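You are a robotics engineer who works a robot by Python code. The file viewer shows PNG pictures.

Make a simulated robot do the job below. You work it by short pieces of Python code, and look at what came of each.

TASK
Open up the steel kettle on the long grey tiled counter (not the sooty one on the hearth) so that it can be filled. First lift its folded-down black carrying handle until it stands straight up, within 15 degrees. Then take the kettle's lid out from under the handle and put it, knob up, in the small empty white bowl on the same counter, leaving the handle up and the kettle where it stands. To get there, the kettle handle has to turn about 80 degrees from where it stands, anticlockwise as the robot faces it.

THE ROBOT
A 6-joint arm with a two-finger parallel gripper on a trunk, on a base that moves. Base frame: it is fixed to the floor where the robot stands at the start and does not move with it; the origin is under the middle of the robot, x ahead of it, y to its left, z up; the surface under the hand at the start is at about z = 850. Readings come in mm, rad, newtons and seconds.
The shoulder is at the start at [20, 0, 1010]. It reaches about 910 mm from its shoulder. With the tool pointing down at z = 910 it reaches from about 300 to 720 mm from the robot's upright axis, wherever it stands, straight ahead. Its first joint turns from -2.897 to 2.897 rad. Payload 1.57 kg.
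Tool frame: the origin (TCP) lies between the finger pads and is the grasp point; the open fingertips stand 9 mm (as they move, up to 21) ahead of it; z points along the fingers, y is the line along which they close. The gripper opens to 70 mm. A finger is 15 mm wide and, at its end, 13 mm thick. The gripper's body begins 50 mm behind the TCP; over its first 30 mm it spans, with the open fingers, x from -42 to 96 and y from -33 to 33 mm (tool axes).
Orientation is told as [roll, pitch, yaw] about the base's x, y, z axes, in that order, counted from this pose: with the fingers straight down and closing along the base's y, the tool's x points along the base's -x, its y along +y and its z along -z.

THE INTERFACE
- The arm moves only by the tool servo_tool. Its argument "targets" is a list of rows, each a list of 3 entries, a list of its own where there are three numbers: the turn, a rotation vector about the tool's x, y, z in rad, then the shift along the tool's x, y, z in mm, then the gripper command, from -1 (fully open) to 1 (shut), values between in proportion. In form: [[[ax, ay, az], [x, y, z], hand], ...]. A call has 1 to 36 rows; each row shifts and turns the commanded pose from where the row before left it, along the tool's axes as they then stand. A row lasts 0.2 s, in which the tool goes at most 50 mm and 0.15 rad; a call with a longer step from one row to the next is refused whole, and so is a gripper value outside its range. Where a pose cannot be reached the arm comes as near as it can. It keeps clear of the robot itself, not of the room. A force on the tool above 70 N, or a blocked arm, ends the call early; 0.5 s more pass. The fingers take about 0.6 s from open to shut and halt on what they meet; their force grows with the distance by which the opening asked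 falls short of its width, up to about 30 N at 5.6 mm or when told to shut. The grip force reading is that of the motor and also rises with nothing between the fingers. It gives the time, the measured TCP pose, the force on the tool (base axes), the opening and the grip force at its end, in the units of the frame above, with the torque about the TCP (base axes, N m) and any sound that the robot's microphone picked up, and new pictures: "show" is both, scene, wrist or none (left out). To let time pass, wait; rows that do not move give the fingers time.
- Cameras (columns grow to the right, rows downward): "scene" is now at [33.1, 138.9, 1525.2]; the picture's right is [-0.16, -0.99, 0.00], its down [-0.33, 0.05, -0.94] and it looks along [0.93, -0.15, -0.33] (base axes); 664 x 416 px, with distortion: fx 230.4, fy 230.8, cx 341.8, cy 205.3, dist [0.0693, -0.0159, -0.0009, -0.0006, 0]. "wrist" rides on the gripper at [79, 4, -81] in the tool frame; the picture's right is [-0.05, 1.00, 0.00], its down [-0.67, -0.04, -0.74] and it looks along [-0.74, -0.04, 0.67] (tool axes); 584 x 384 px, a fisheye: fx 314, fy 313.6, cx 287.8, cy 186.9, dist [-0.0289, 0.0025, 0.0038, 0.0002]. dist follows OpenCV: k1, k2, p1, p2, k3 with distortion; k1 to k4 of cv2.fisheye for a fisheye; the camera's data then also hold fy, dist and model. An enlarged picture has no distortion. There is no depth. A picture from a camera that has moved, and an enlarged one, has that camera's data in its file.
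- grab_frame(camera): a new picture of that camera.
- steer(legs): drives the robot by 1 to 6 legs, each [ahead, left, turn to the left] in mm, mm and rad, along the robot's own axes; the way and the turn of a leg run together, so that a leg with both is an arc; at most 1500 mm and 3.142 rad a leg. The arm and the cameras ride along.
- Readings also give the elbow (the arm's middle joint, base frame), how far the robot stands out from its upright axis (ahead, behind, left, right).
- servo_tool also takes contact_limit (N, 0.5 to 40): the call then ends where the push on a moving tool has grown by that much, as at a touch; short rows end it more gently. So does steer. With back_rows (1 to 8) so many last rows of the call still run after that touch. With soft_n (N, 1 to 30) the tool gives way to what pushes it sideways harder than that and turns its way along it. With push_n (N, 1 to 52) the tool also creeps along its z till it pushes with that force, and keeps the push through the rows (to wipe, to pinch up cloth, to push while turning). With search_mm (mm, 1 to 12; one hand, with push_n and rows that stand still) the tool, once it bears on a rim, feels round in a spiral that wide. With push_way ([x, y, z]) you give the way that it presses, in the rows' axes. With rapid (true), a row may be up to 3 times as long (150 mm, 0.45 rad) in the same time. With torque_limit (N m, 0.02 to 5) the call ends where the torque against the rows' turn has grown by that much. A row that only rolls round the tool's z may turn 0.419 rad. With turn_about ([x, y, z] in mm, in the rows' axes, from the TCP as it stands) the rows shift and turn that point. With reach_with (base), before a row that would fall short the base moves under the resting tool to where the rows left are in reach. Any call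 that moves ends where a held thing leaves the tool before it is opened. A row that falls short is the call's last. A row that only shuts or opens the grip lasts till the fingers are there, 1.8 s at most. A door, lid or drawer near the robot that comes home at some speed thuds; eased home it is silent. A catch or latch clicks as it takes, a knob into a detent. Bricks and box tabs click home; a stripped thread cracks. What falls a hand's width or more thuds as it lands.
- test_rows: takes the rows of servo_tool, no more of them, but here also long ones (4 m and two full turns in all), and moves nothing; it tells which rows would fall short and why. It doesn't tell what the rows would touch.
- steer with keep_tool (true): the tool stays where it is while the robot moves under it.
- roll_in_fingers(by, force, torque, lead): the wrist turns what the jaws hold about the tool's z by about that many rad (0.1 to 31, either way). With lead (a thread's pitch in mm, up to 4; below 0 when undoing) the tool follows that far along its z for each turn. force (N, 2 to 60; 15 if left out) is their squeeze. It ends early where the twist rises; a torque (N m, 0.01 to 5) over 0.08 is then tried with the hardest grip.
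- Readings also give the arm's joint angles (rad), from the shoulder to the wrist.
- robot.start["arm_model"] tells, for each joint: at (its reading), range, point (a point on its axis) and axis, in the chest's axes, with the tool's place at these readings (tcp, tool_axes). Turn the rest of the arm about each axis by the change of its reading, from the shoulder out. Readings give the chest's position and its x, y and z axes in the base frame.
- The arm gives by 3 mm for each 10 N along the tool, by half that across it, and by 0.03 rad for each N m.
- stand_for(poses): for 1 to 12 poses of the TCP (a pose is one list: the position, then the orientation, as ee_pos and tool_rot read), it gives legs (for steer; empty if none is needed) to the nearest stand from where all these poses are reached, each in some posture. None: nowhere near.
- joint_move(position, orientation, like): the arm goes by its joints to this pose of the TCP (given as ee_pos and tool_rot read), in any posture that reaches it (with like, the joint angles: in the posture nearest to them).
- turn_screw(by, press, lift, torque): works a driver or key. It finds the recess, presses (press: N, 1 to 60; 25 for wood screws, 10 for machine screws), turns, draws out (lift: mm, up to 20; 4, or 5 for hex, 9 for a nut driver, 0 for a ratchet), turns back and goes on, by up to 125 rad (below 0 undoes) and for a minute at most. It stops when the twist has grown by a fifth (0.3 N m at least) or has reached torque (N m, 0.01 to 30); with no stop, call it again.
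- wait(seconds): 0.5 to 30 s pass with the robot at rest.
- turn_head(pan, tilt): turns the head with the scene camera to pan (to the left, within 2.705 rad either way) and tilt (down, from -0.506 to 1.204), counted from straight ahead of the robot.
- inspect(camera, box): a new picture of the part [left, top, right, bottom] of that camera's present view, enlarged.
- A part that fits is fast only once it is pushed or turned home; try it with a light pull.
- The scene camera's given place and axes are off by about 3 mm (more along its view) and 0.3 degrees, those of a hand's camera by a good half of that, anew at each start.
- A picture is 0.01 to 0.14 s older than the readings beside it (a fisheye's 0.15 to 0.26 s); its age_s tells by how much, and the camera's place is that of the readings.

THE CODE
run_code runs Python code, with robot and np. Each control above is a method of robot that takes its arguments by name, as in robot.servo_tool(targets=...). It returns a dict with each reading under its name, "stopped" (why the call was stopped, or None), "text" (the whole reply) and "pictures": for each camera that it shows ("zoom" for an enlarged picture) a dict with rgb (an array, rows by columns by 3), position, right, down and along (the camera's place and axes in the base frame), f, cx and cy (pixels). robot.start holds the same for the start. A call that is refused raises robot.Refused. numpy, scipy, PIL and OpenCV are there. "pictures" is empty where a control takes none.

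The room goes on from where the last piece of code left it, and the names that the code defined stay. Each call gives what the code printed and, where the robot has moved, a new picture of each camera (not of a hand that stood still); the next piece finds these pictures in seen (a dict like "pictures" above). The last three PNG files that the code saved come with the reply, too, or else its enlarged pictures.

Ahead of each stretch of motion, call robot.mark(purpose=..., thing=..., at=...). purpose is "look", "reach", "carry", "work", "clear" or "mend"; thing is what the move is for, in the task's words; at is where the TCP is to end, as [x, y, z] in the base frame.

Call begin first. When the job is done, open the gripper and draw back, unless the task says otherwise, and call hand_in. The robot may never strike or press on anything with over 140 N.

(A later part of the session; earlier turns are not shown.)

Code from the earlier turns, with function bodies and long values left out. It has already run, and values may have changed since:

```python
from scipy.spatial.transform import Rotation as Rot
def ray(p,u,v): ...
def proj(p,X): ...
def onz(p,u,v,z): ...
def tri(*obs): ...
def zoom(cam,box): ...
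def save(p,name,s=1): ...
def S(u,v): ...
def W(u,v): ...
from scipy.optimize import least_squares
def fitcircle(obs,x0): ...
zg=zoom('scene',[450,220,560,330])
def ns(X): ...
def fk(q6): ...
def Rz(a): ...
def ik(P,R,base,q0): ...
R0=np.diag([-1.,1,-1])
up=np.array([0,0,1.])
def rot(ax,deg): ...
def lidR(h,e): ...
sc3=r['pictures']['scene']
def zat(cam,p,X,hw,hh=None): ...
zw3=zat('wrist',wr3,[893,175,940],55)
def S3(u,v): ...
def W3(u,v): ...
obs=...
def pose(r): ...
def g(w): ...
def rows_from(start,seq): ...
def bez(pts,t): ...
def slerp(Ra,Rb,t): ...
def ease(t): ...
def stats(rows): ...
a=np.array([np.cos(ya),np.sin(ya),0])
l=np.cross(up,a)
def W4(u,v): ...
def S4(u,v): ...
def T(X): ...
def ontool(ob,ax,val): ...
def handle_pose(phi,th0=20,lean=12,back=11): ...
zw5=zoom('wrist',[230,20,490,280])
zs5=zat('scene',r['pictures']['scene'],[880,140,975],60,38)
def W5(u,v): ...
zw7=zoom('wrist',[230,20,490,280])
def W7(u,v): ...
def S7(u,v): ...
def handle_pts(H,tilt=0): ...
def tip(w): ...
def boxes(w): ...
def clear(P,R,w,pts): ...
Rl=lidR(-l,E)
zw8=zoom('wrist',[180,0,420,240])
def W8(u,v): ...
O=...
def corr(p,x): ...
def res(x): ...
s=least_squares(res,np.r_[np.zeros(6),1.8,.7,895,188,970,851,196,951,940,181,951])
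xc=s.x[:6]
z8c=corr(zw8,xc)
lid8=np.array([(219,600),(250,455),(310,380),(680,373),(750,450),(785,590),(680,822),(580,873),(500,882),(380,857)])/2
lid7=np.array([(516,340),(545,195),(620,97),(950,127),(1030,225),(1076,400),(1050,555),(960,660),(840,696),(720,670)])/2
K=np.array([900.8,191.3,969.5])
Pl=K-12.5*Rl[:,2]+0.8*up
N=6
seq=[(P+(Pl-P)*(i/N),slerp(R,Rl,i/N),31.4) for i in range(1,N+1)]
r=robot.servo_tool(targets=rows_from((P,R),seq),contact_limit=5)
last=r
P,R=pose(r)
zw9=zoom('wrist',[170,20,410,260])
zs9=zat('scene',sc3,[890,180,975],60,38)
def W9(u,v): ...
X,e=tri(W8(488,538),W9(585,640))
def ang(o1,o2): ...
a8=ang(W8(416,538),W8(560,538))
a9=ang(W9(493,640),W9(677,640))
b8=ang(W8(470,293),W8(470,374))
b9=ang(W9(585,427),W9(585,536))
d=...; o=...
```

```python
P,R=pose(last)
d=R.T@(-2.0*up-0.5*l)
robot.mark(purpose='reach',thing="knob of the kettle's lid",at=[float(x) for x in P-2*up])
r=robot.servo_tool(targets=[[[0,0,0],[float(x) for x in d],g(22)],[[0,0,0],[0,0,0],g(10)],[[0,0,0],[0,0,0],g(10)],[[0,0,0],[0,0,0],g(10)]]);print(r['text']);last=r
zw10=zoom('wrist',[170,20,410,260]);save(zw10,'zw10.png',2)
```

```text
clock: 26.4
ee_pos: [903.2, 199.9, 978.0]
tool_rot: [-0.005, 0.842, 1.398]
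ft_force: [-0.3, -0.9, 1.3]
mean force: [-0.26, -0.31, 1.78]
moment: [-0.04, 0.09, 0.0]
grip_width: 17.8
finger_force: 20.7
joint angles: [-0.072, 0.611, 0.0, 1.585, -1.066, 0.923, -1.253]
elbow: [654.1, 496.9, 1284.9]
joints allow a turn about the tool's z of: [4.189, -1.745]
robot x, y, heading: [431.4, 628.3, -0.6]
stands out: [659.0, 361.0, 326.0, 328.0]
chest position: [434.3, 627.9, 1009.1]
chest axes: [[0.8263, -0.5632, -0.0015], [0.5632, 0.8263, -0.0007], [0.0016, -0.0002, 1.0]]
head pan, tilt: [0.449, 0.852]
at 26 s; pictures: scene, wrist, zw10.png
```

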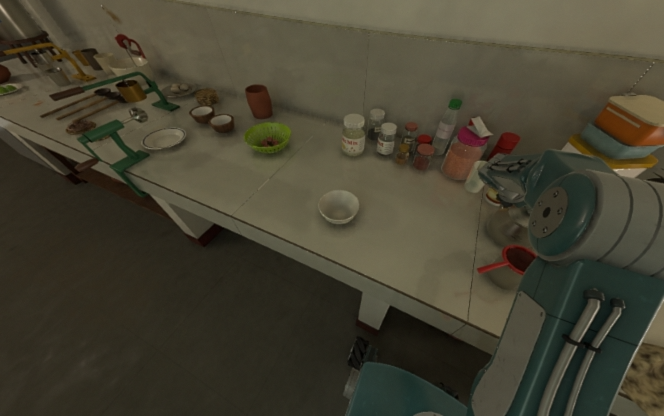

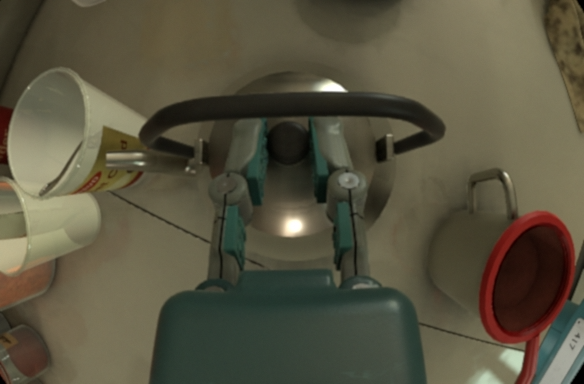

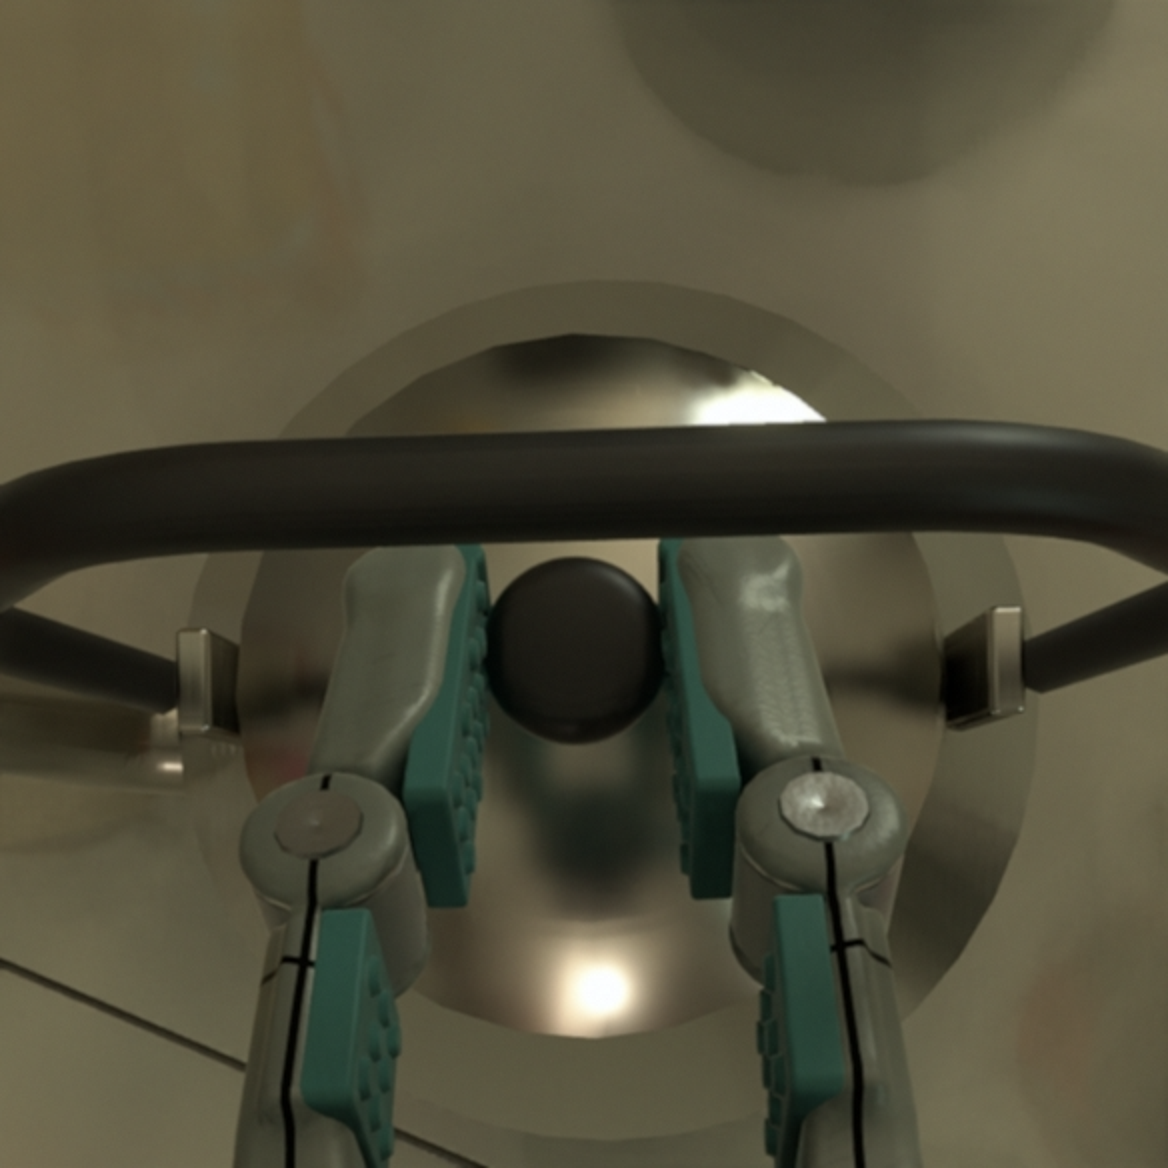

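```python
P,R=pose(last);Pgrip,Rgrip=P,R
Kt=T(np.array([901.6,191,969.3]));print(Kt)
BW=np.array([1051.,711.,0])
seq=[(P+up*z,R,10) for z in (4,10,16,22)]
robot.mark(purpose='carry',thing="kettle's lid, out from under the handle",at=[float(x) for x in P+up*22])
r=robot.servo_tool(targets=rows_from((P,R),seq),contact_limit=7);print(r['text']);last=r
zw11=zoom('wrist',[170,20,410,260]);save(zw11,'zw11.png',2)
zs11=zat('scene',sc3,[890,180,975],60,38); save(zs11,'zs11.png',2)
```

```text
[-0.468  0.109 12.539]
clock: 27.9
ee_pos: [903.9, 199.7, 1000.1]
tool_rot: [-0.009, 0.842, 1.397]
ft_force: [0.5, -1.0, -0.2]
moment: [-0.05, -0.02, -0.05]
grip_width: 17.8
finger_force: 21.2
joint angles: [-0.072, 0.578, 0.0, 1.569, -1.035, 0.946, -1.302]
elbow: [644.5, 503.3, 1295.8]
joints allow a turn about the tool's z of: [4.189, -1.571]
robot x, y, heading: [431.4, 628.4, -0.6]
stands out: [658.0, 361.0, 326.0, 328.0]
chest position: [434.4, 627.9, 1009.1]
chest axes: [[0.8263, -0.5632, -0.0016], [0.5632, 0.8263, -0.0008], [0.0017, -0.0002, 1.0]]
head pan, tilt: [0.449, 0.852]
at 28 s; pictures: scene, wrist, zw11.png, zs11.png
```

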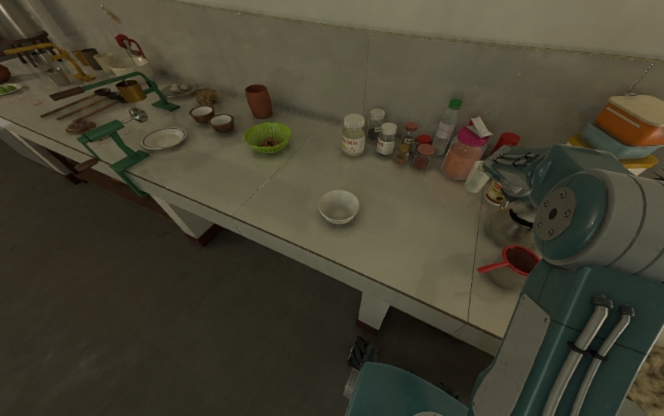

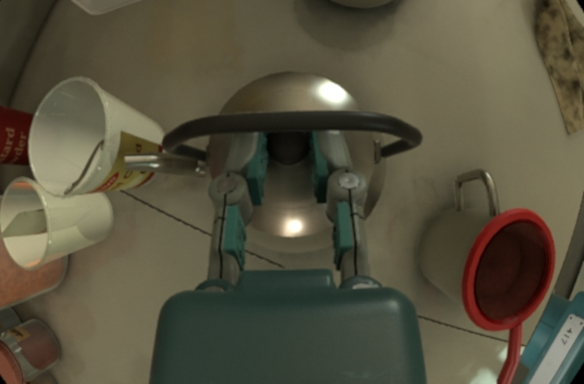

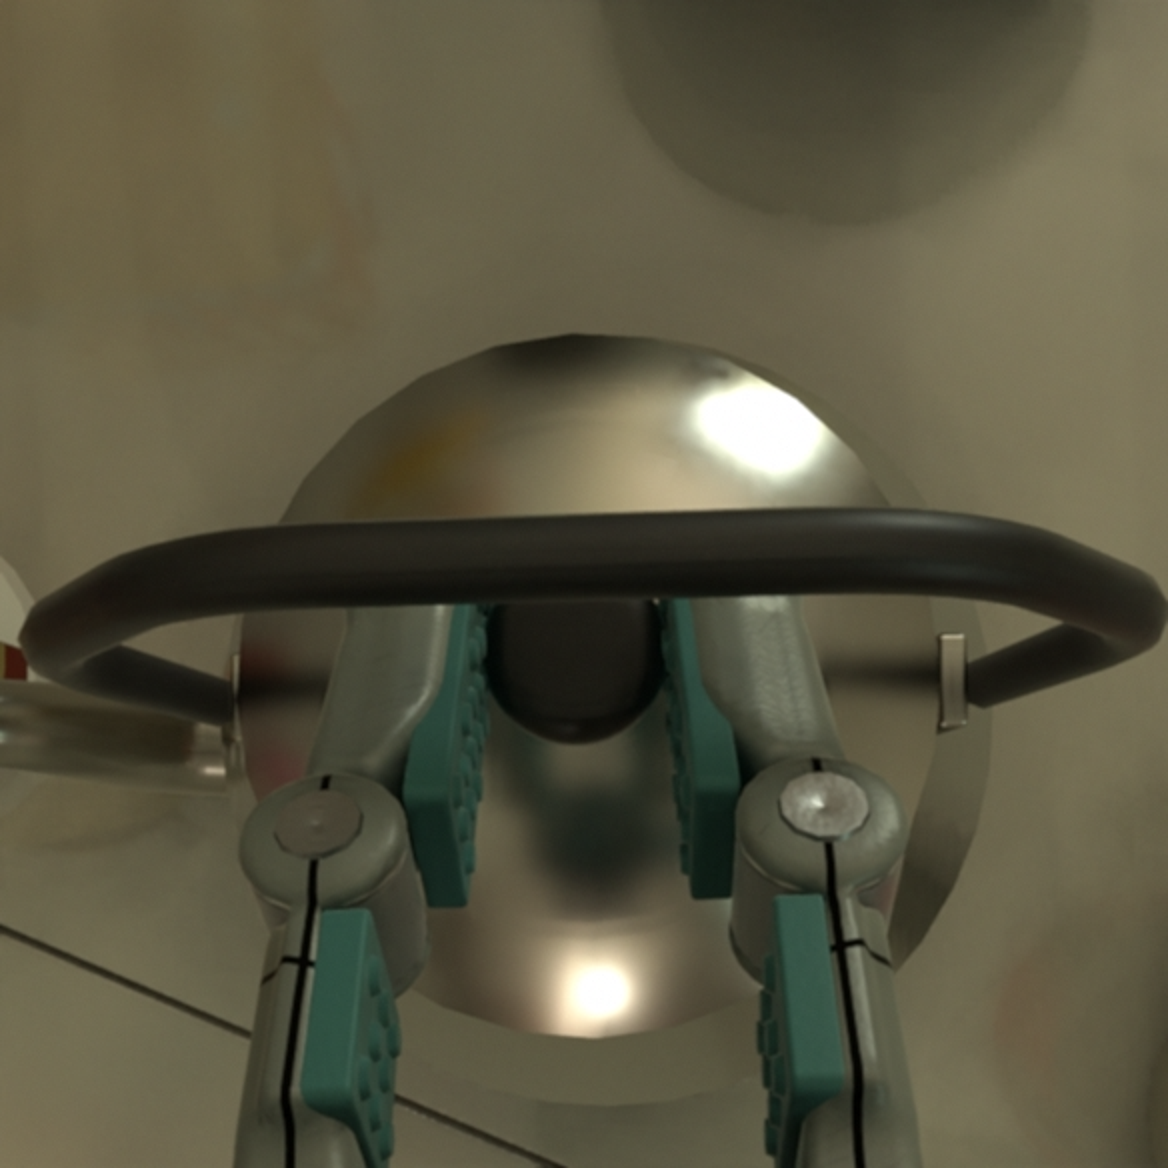

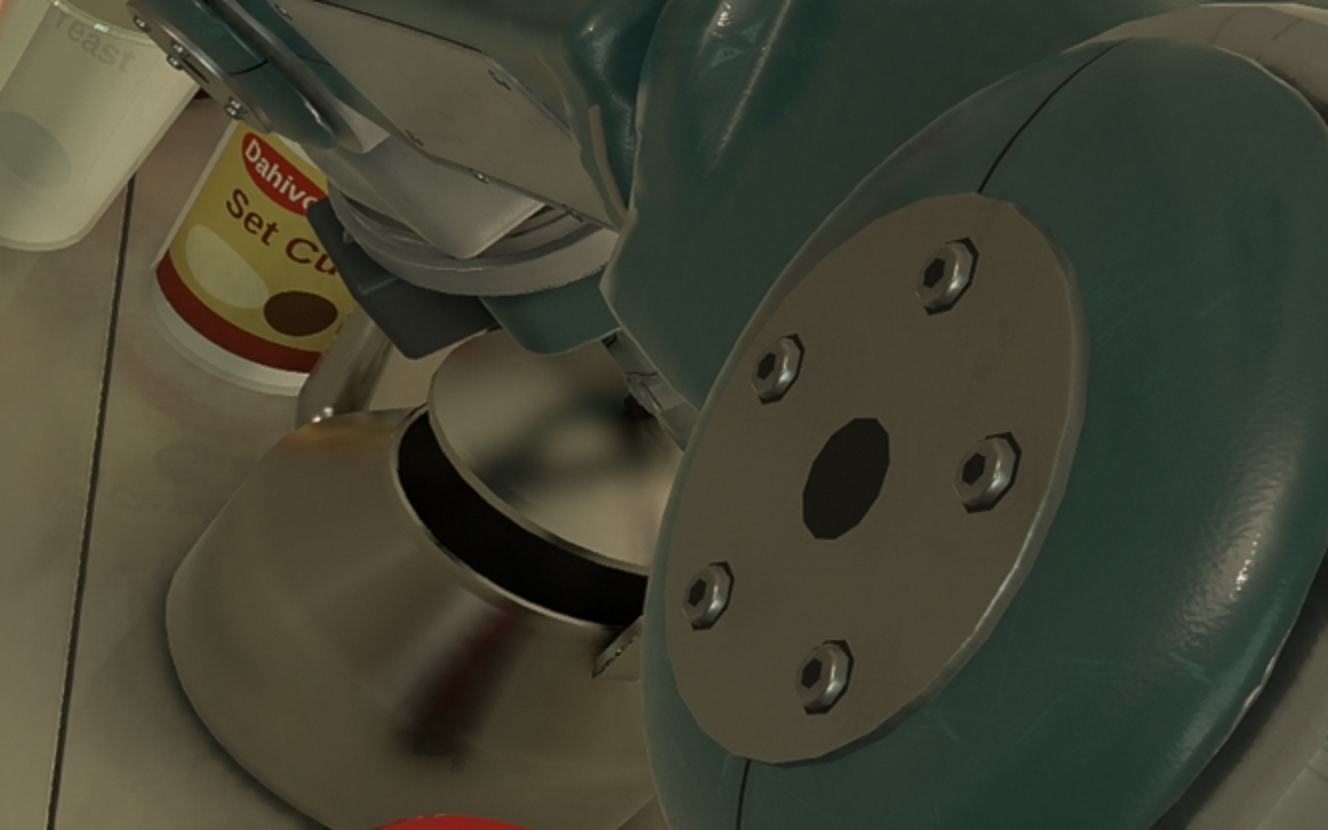

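```python
# dark box on the hand's underside, in tool axes, from two scene views
def toolcam(p,P,R):
    q=dict(p);q['position']=R.T@(p['position']-P)
    for k in('right','down','along'):q[k]=R.T@p[k]
    return q
P5=np.array([881.0,120.6,969.5]);R5=Rot.from_euler('xyz',[0.358,-0.196,-0.228]).as_matrix()@R0
P,R=pose(last)
c5=toolcam(zs5,P5,R5);c11=toolcam(zs11,P,R);cg=toolcam(zg,np.array([355.7,-198.6,1203.3]),R0)
for c,u,v in[(c5,921/2,165/2),(c11,415/2,358/2),(cg,331/1.5,240/1.5)]:
    o,d=ray(c,u,v)
    print([ (o+d*(y-o[1])/d[1]).round(1) for y in (12,17,22)])
Kt=np.array([-0.5,0.1,12.5])
Rb=Rgrip.copy()
Ph=np.array([1051,711,958.])-Rb@Kt
N=20
seq=[]
for i in range(1,N+1):
    t=ease(i/N)
    seq.append((bez([P,P+150*l,Ph-110*l+55*up,Ph+25*up,Ph],t),slerp(R,Rb,t),10))
rows=rows_from((P,R),seq);print(stats(rows))
for p_,r_,w in seq: k=p_+r_@Kt; print(k.round(0),round((p_-P)@a,1),round((p_-P)@l),round(np.linalg.norm(k[:2]-BW[:2])))
print(robot.test_rows(targets=rows_from((P,R),seq+[(Ph-70*up,Rb,10)]))['text'])
```

```text
[array([-36.4,  12. , -62.6]), array([-33.7,  17. , -64.6]), array([-30.9,  22. , -66.7])]
[array([-40.5,  12. , -48. ]), array([-39.8,  17. , -55.6]), array([-39.1,  22. , -63.1])]
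[array([-37.5,  12. , -58.9]), array([-31.9,  17. , -63. ]), array([-26.4,  22. , -67. ])]
(20, np.float64(0.00024828015260788887), np.float64(54.90470372289772))
[903. 195. 991.] 0.0 4 537
[905. 208. 991.] 0.3 17 524
[910. 229. 992.] 1.3 39 502
[917. 259. 992.] 3.5 69 472
[927. 296. 994.] 7.4 108 433
[940. 341. 995.] 12.9 154 386
[955. 390. 996.] 19.8 206 335
[972. 443. 997.] 27.6 260 280
[988. 495. 997.] 35.6 314 225
[1004.  545.  995.] 43.1 366 173
[1018.  589.  993.] 49.5 412 126
[1029.  627.  989.] 54.6 451 87
[1038.  657.  984.] 58.2 482 55
[1044.  679.  979.] 60.6 505 32
[1047.  695.  974.] 61.8 521 17
[1050.  704.  968.] 62.4 530 7
[1051.  709.  964.] 62.6 535 2
[1051.  710.  961.] 62.7 537 1
[1051.  711.  959.] 62.7 537 0
[1051.  711.  958.] 62.7 537 0
every row is in reach
at 28 s; pictures: scene, wrist
```

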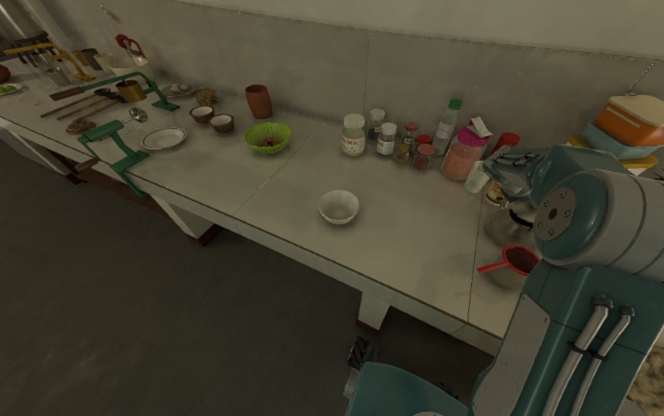

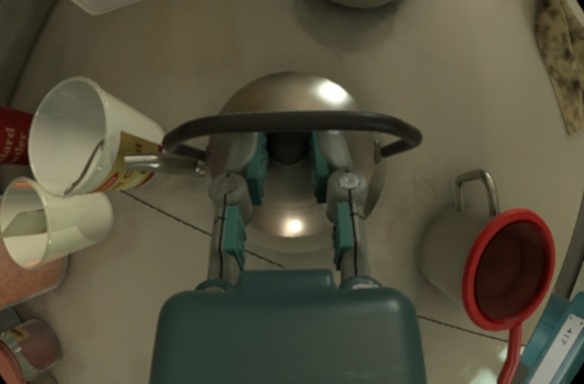

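```python
ctrl=[P,P+170*l,Ph-110*l+55*up,Ph+25*up,Ph]
tt=np.linspace(0,1,600);C=np.array([bez(ctrl,t) for t in tt]);L=np.r_[0,np.cumsum(np.linalg.norm(np.diff(C,axis=0),axis=1))]
v=np.array([4,8,11,14,18,24,31,38,43,45,45,45,45,43,39,34,28,21,14,8,4.]);sL=np.cumsum(v)/v.sum()*L[-1]
seq=[(bez(ctrl,np.interp(x,L,tt)),slerp(R,Rb,min(1,x/L[-1])),10) for x in sL]
rows=rows_from((P,R),seq);print(stats(rows))
robot.mark(purpose='carry',thing="kettle's lid to the small white bowl",at=[float(x) for x in Ph-63*up])
r=robot.servo_tool(targets=rows);print(r['text']);last=r
P,R=pose(r);print(P-Ph)
zw12=zoom('wrist',[150,10,430,290]);save(zw12,'zw12.png',2)
zs12=zat('scene',sc3,[890,180,960],60,38); save(zs12,'zs12.png',2)
zb12=zat('scene',sc3,[1050,711,930],60,38); save(zb12,'zb12.png',2)
```

```text
(21, np.float64(0.0002659542928945887), np.float64(44.113774264964945))
clock: 32.5
ee_pos: [1050.8, 720.6, 967.1]
tool_rot: [0.005, 0.838, 1.406]
ft_force: [-0.1, -0.2, -0.3]
moment: [-0.01, -0.04, -0.01]
grip_width: 17.8
finger_force: 20.6
joint angles: [-0.967, 0.965, 0.0, 0.955, -0.696, 1.698, -0.953]
elbow: [747.2, 732.6, 1187.0]
joints allow a turn about the tool's z of: [3.84, -1.92]
robot x, y, heading: [431.4, 628.3, -0.6]
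stands out: [487.0, 361.0, 617.0, 328.0]
chest position: [435.5, 631.5, 1008.6]
chest axes: [[0.8263, -0.5632, -0.0012], [0.5632, 0.8263, -0.003], [0.0027, 0.0018, 1.0]]
head pan, tilt: [0.449, 0.852]
[-1.783  0.748  0.402]
at 32 s; pictures: scene, wrist, zw12.png, zs12.png, zb12.png
```

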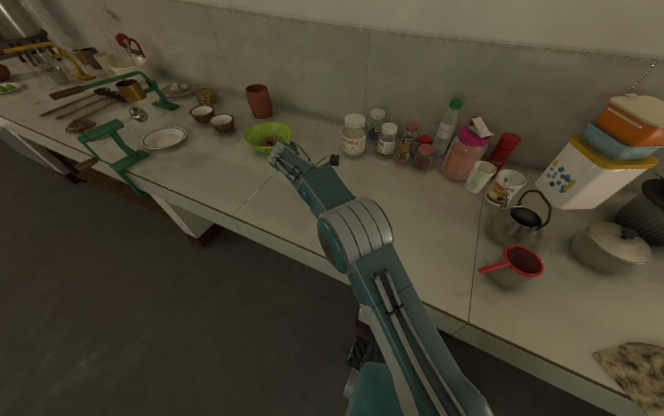

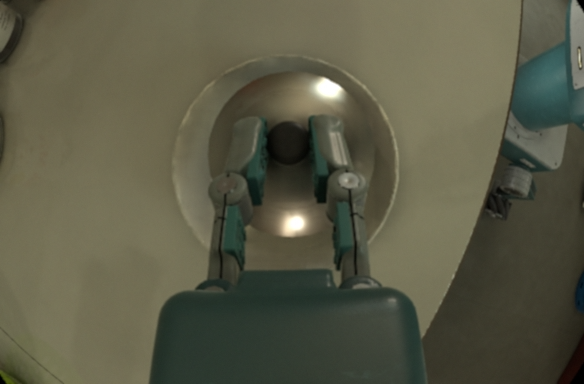

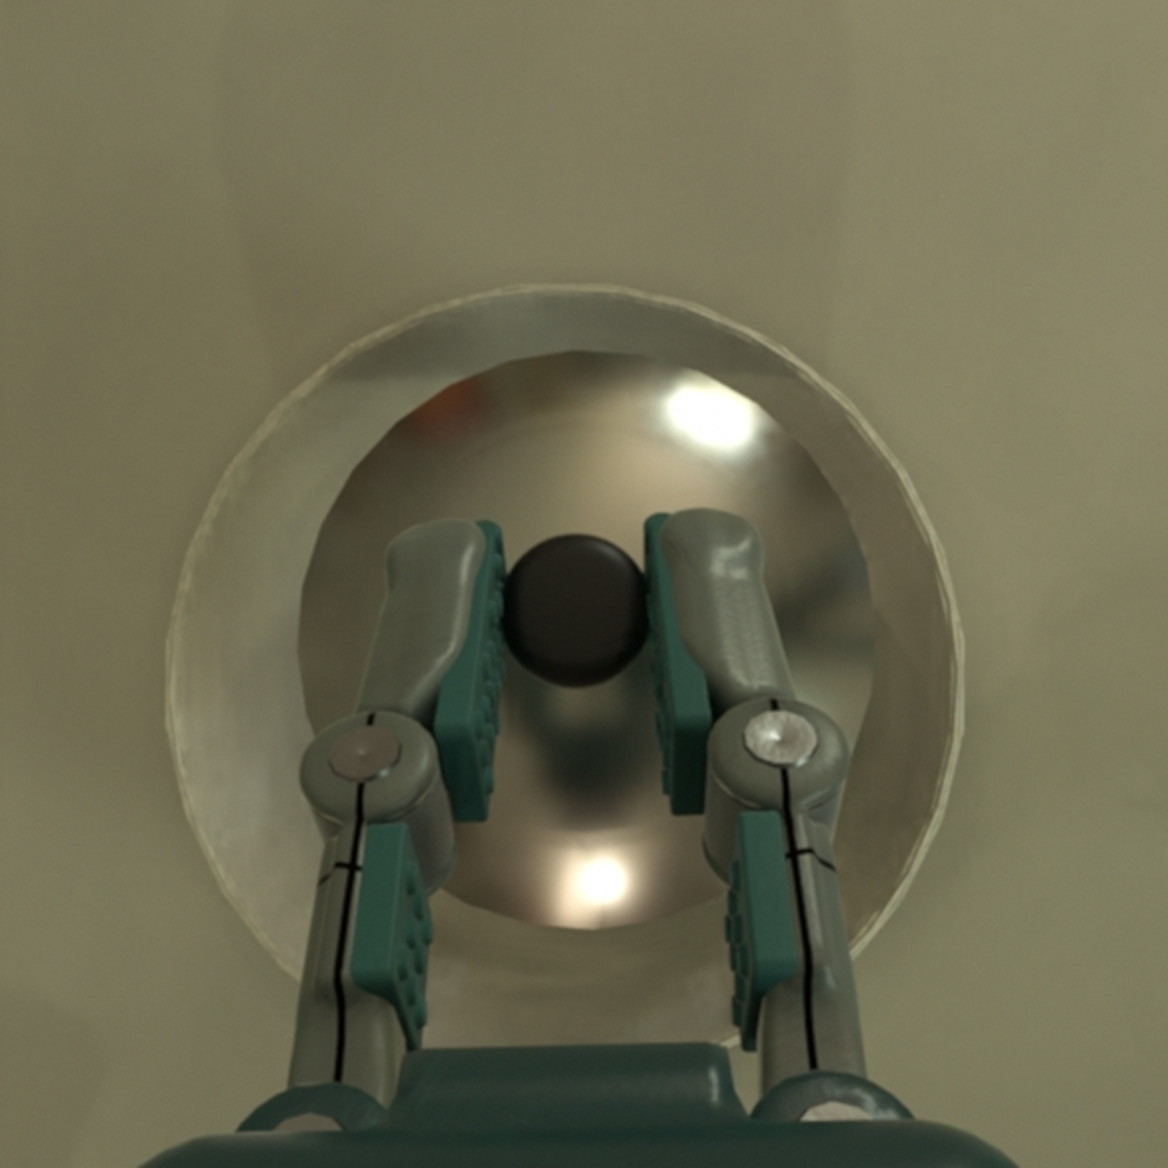

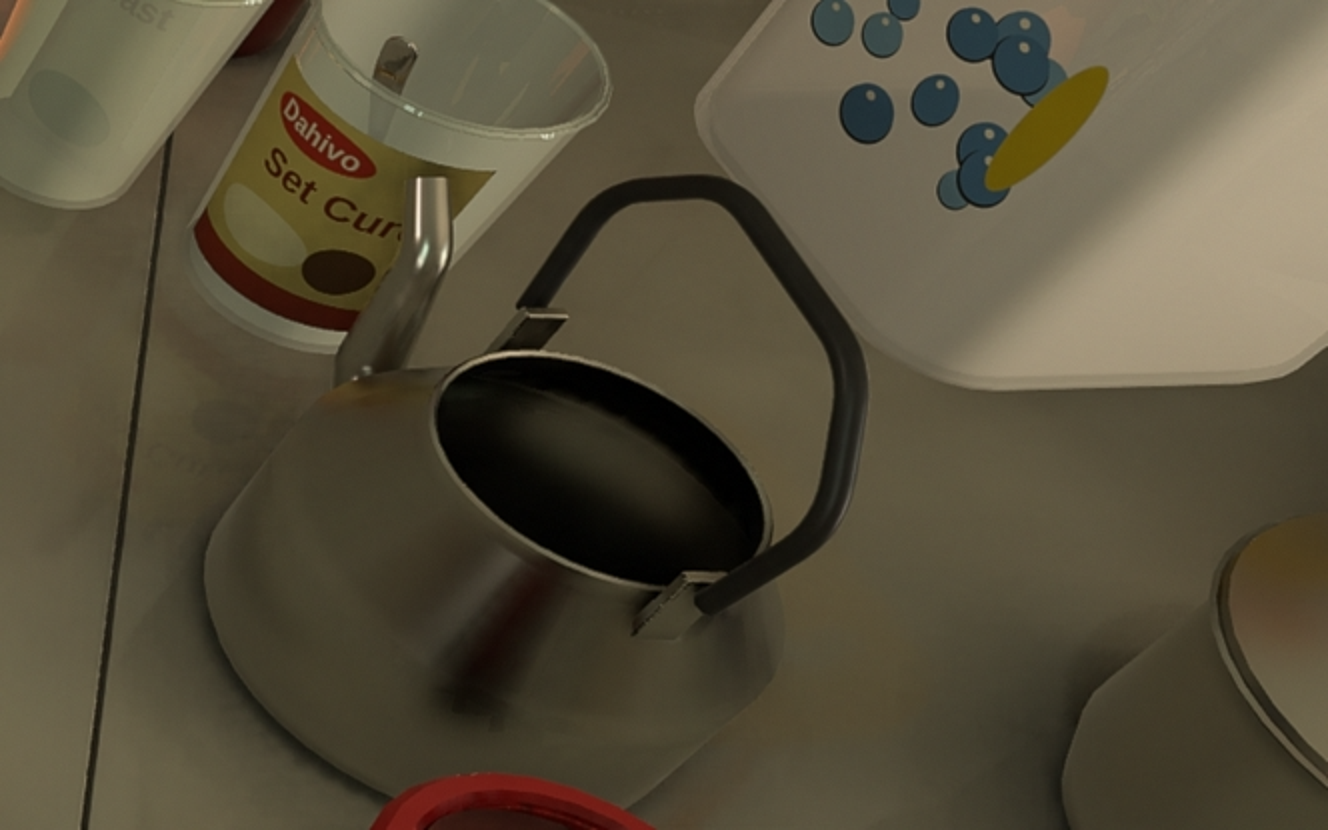

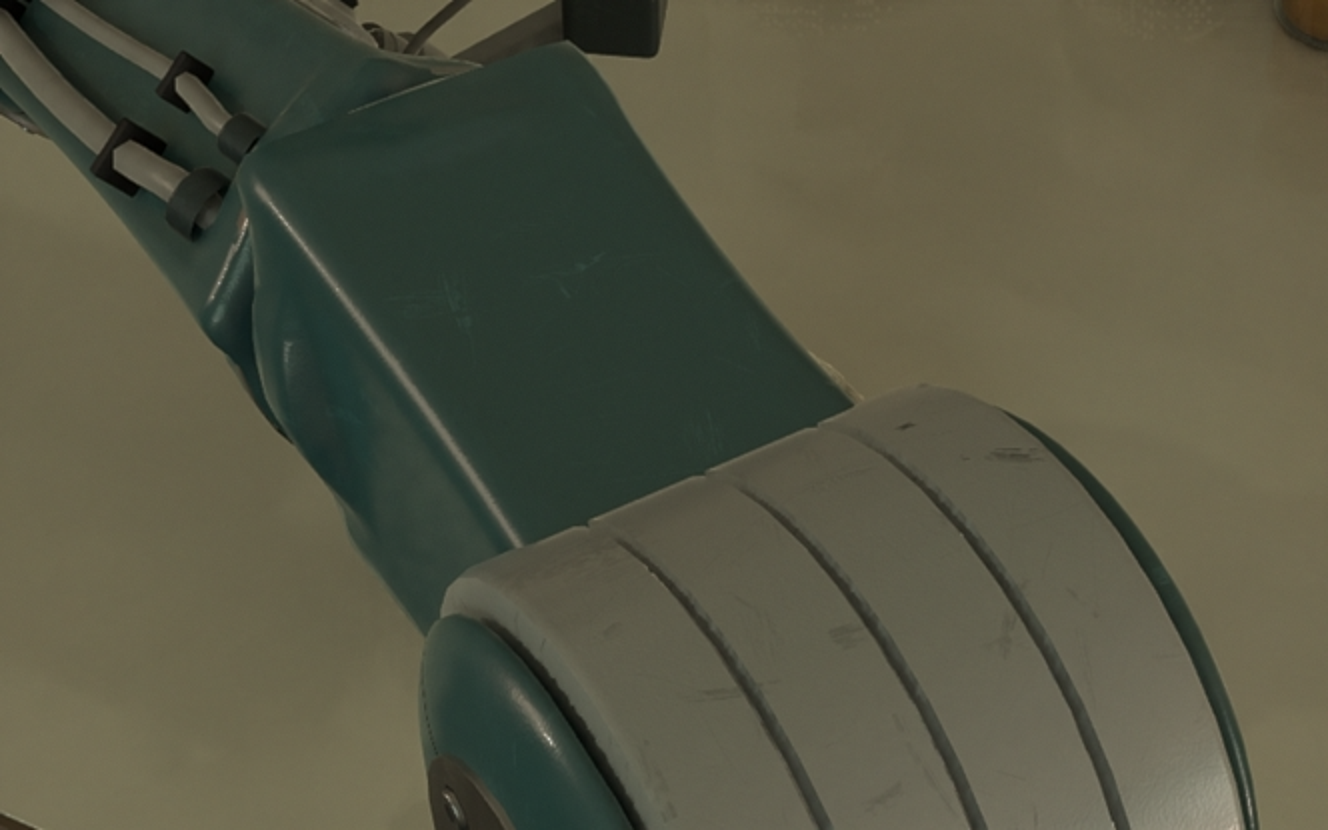

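```python
def circ(p,pts,z):
    X=np.array([onz(p,u/2,v/2,z)[:2] for u,v in pts]);A=np.c_[2*X,np.ones(len(X))];s=np.linalg.lstsq(A,(X**2).sum(1),rcond=None)[0]
    return s[:2],np.sqrt(s[2]+s[:2]@s[:2])
bp_=[(166,680),(200,530),(290,395),(420,310),(570,283),(720,315),(850,400),(935,530),(966,680),(940,825),(860,955),(295,980),(205,860)]
lp_=[(298,630),(325,520),(400,420),(500,362),(580,350),(680,366),(780,425),(850,520),(874,640),(590,930),(500,914),(690,908)]
P,R=pose(last);k=P+R@Kt
cb,rb=circ(zw12,bp_,905);cl,rl=circ(zw12,lp_,k[2]-28.5);print(cb,rb,cl,rl,k)
```

```text
[1055.427  714.621] 66.5644188708659 [1050.084  710.853] 41.13090569153881 [1049.17   711.792  958.367]
at 32 s; pictures: none, as the robot has not moved
```

```python
off=np.r_[cb-cl,0]
dz=np.cumsum([5]*10+[4,3]+[2]*10)
seq=[(P+off*min(1,z/25)-up*z,R,10) for z in dz]
robot.mark(purpose='carry',thing="kettle's lid into the small white bowl",at=[float(x) for x in P+off-64*up])
r=robot.servo_tool(targets=rows_from((P,R),seq),contact_limit=2.5);print(r['text']);last=r
P,R=pose(r);print(P+R@Kt)
zw13=zoom('wrist',[110,0,470,330]);save(zw13,'zw13.png',2)
```

```text
clock: 36.5
ee_pos: [1055.6, 722.6, 903.0]
tool_rot: [0.005, 0.835, 1.406]
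ft_force: [0.5, -0.2, 0.3]
moment: [-0.01, -0.01, -0.02]
grip_width: 17.8
finger_force: 20.5
joint angles: [-0.969, 1.061, 0.0, 0.949, -0.691, 1.628, -0.892]
elbow: [760.0, 738.3, 1153.6]
joints allow a turn about the tool's z of: [3.84, -2.094]
robot x, y, heading: [431.4, 628.4, -0.6]
stands out: [490.0, 361.0, 621.0, 328.0]
chest position: [435.5, 631.5, 1008.6]
chest axes: [[0.8263, -0.5632, -0.0012], [0.5632, 0.8263, -0.003], [0.0026, 0.0018, 1.0]]
head pan, tilt: [0.449, 0.852]
stopped in row 18: the force on the tool changed by as much as was asked; the commanded pose now lies on the row's line, as far along as the tool got
[1053.975  713.818  894.24 ]
at 37 s; pictures: scene, wrist, zw13.png
```

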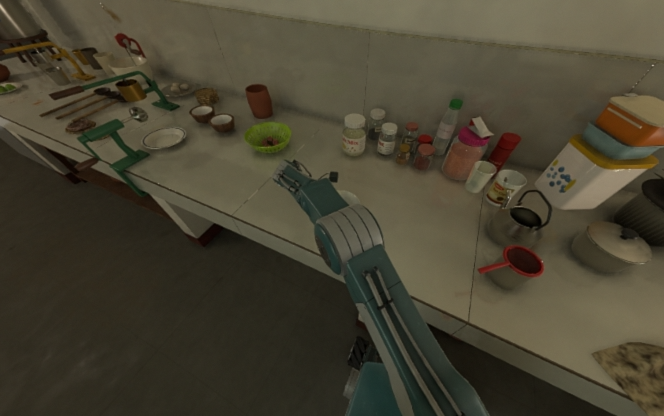

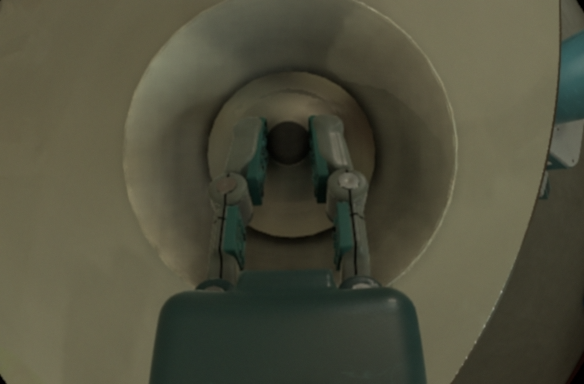

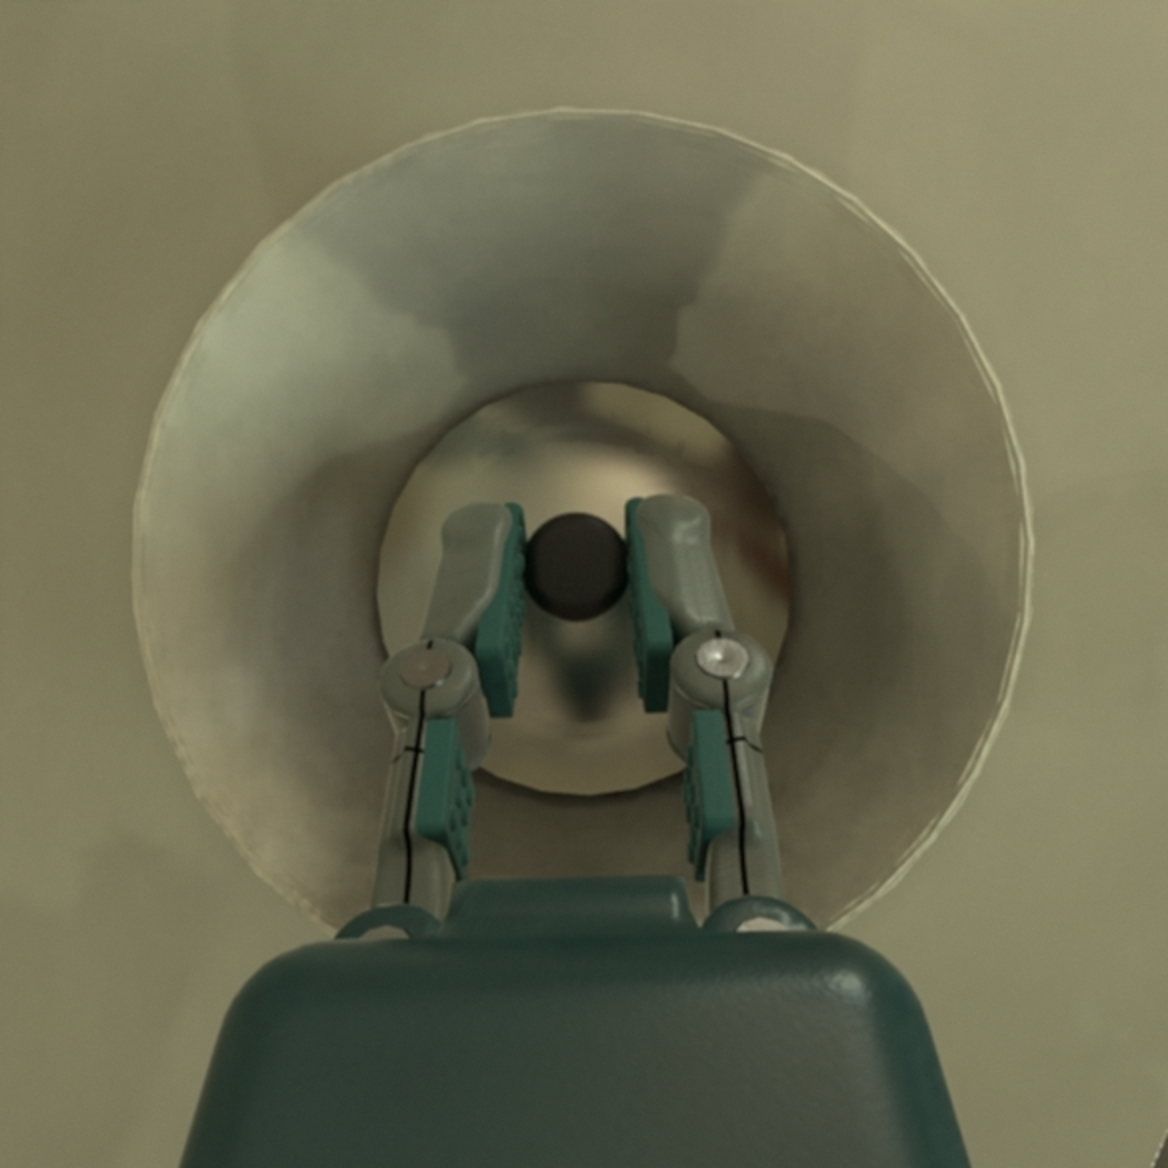

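```python
P,R=pose(last)
Pe=P+up*150+l*25
N=9
seq=[(P,R,36)]+[(bez([P,P+up*50+l*22,Pe],ease(i/N)),R,36 if i<4 else min(70,36+(i-3)*9)) for i in range(1,N+1)]
robot.mark(purpose='clear',thing="kettle's lid in the white bowl",at=[float(x) for x in Pe])
r=robot.servo_tool(targets=rows_from((P,R),seq));print(r['text']);last=r
zw14=zoom('wrist',[210,50,370,210]);save(zw14,'zw14.png',2)
zs14=zat('scene',sc3,[890,180,960],60,38); save(zs14,'zs14.png',2)
```

```text
clock: 39.4
ee_pos: [1059.8, 748.8, 1054.6]
tool_rot: [0.001, 0.833, 1.407]
ft_force: [0.7, -0.4, 0.0]
moment: [0.0, -0.01, 0.02]
grip_width: 70.0
finger_force: 0.0
joint angles: [-1.002, 1.012, 0.0, 0.62, -0.731, 1.936, -1.121]
elbow: [749.0, 743.4, 1171.5]
joints allow a turn about the tool's z of: [4.014, -1.745]
robot x, y, heading: [431.4, 628.4, -0.6]
stands out: [499.0, 361.0, 647.0, 328.0]
chest position: [435.5, 631.5, 1008.6]
chest axes: [[0.8263, -0.5632, -0.0011], [0.5632, 0.8263, -0.003], [0.0026, 0.0018, 1.0]]
head pan, tilt: [0.449, 0.852]
at 39 s; pictures: scene, wrist, zw14.png, zs14.png
```

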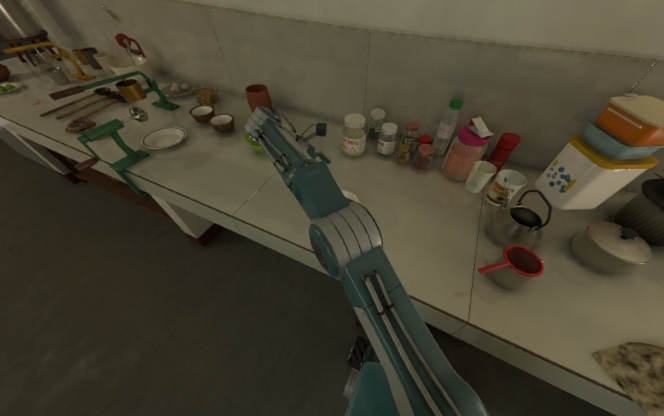

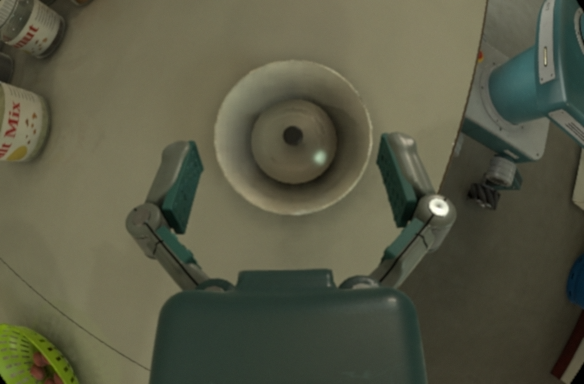

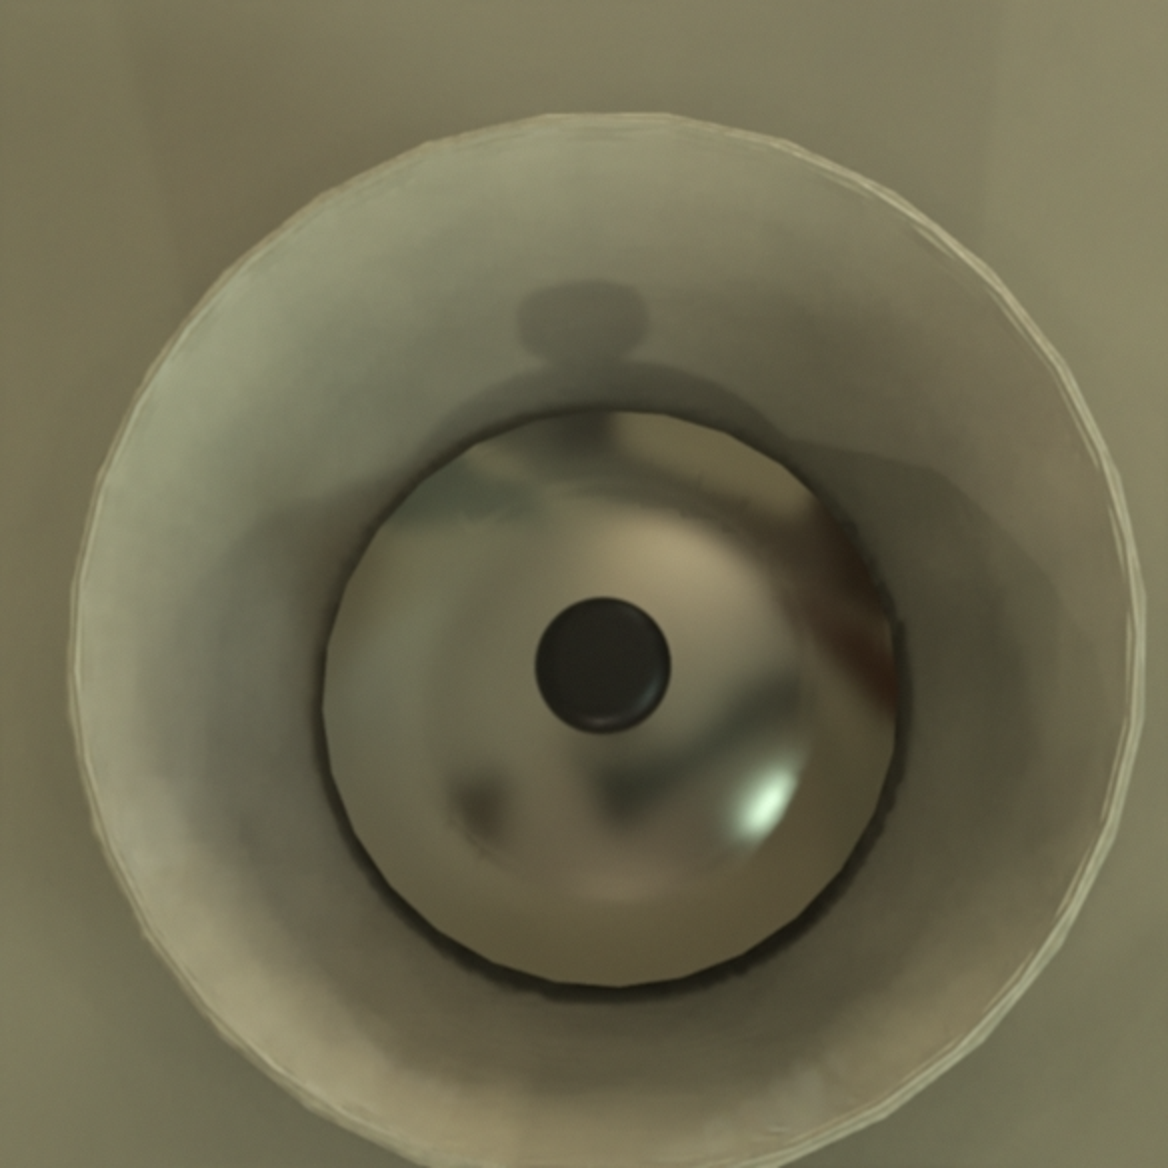

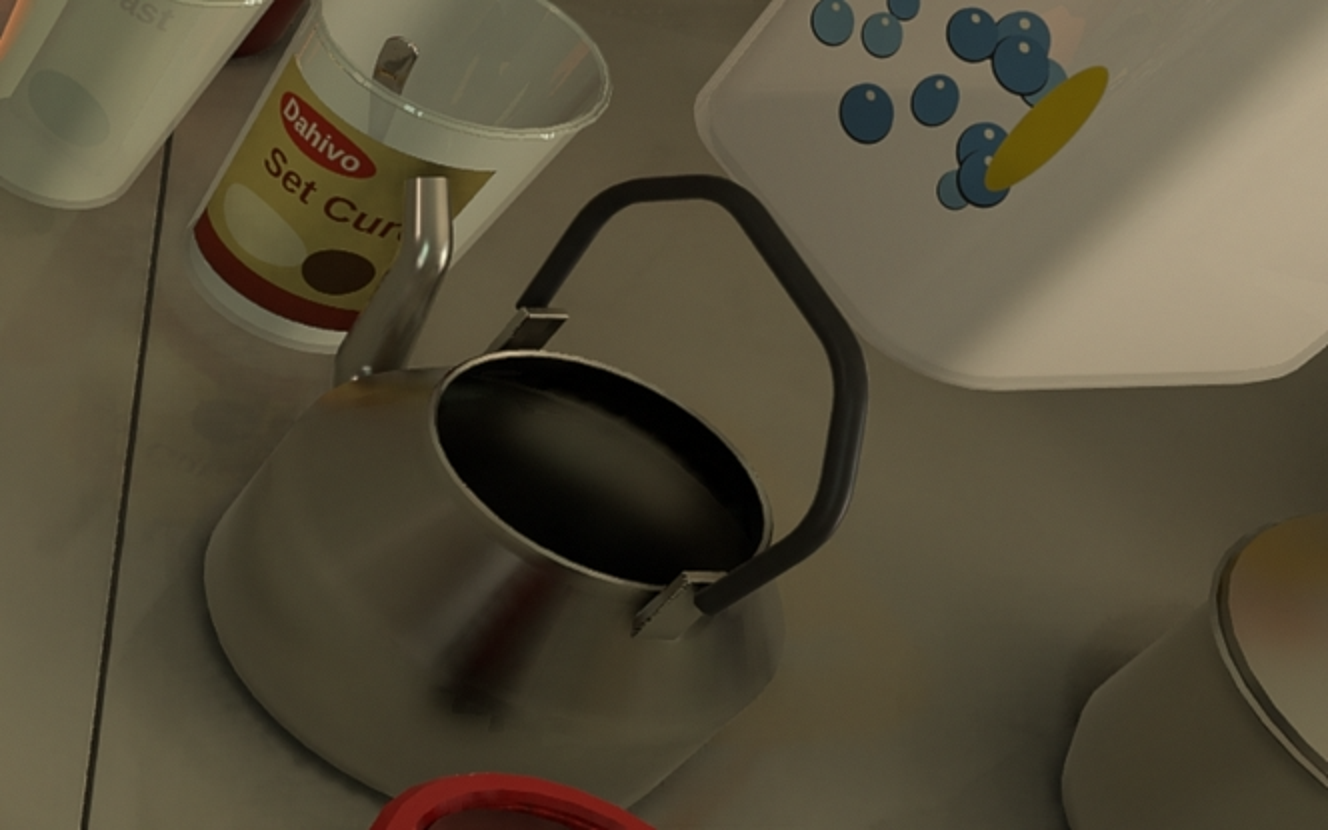

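```python
zl=948.
n1=onz(zs14,705/2,576/2,zl);f1=onz(zs14,546/2,311/2,zl);n0=onz(*S3(781,577),zl);f0=onz(*S3(548,215),zl)
print('kettle shift',(n1+f1-n0-f0)/2,'turn',np.degrees(np.arctan2(*(f1-n1)[[1,0]])-np.arctan2(*(f0-n0)[[1,0]])))
Hc=(n1+f1)/2-4.5*up;ax=(f1-n1)/np.linalg.norm(f1-n1);lx=np.cross(up,ax)
o,d=ray(zs14,790/2,272/2)
for t in np.arange(500,1000,0.2):
    X=o+d*t-Hc
    if np.hypot(X@lx,X[2])<68: print('handle from vertical, deg',np.degrees(np.arctan2(X@lx,X[2])),'along',X@ax);break
```

```text
kettle shift [1.838 0.121 0.   ] turn -1.9802233730919676
handle from vertical, deg -4.371177570161705 along 1.9895024405129735
at 39 s; pictures: none, as the robot has not moved
```

Request:
hand_in()

```text
Handed in.
```

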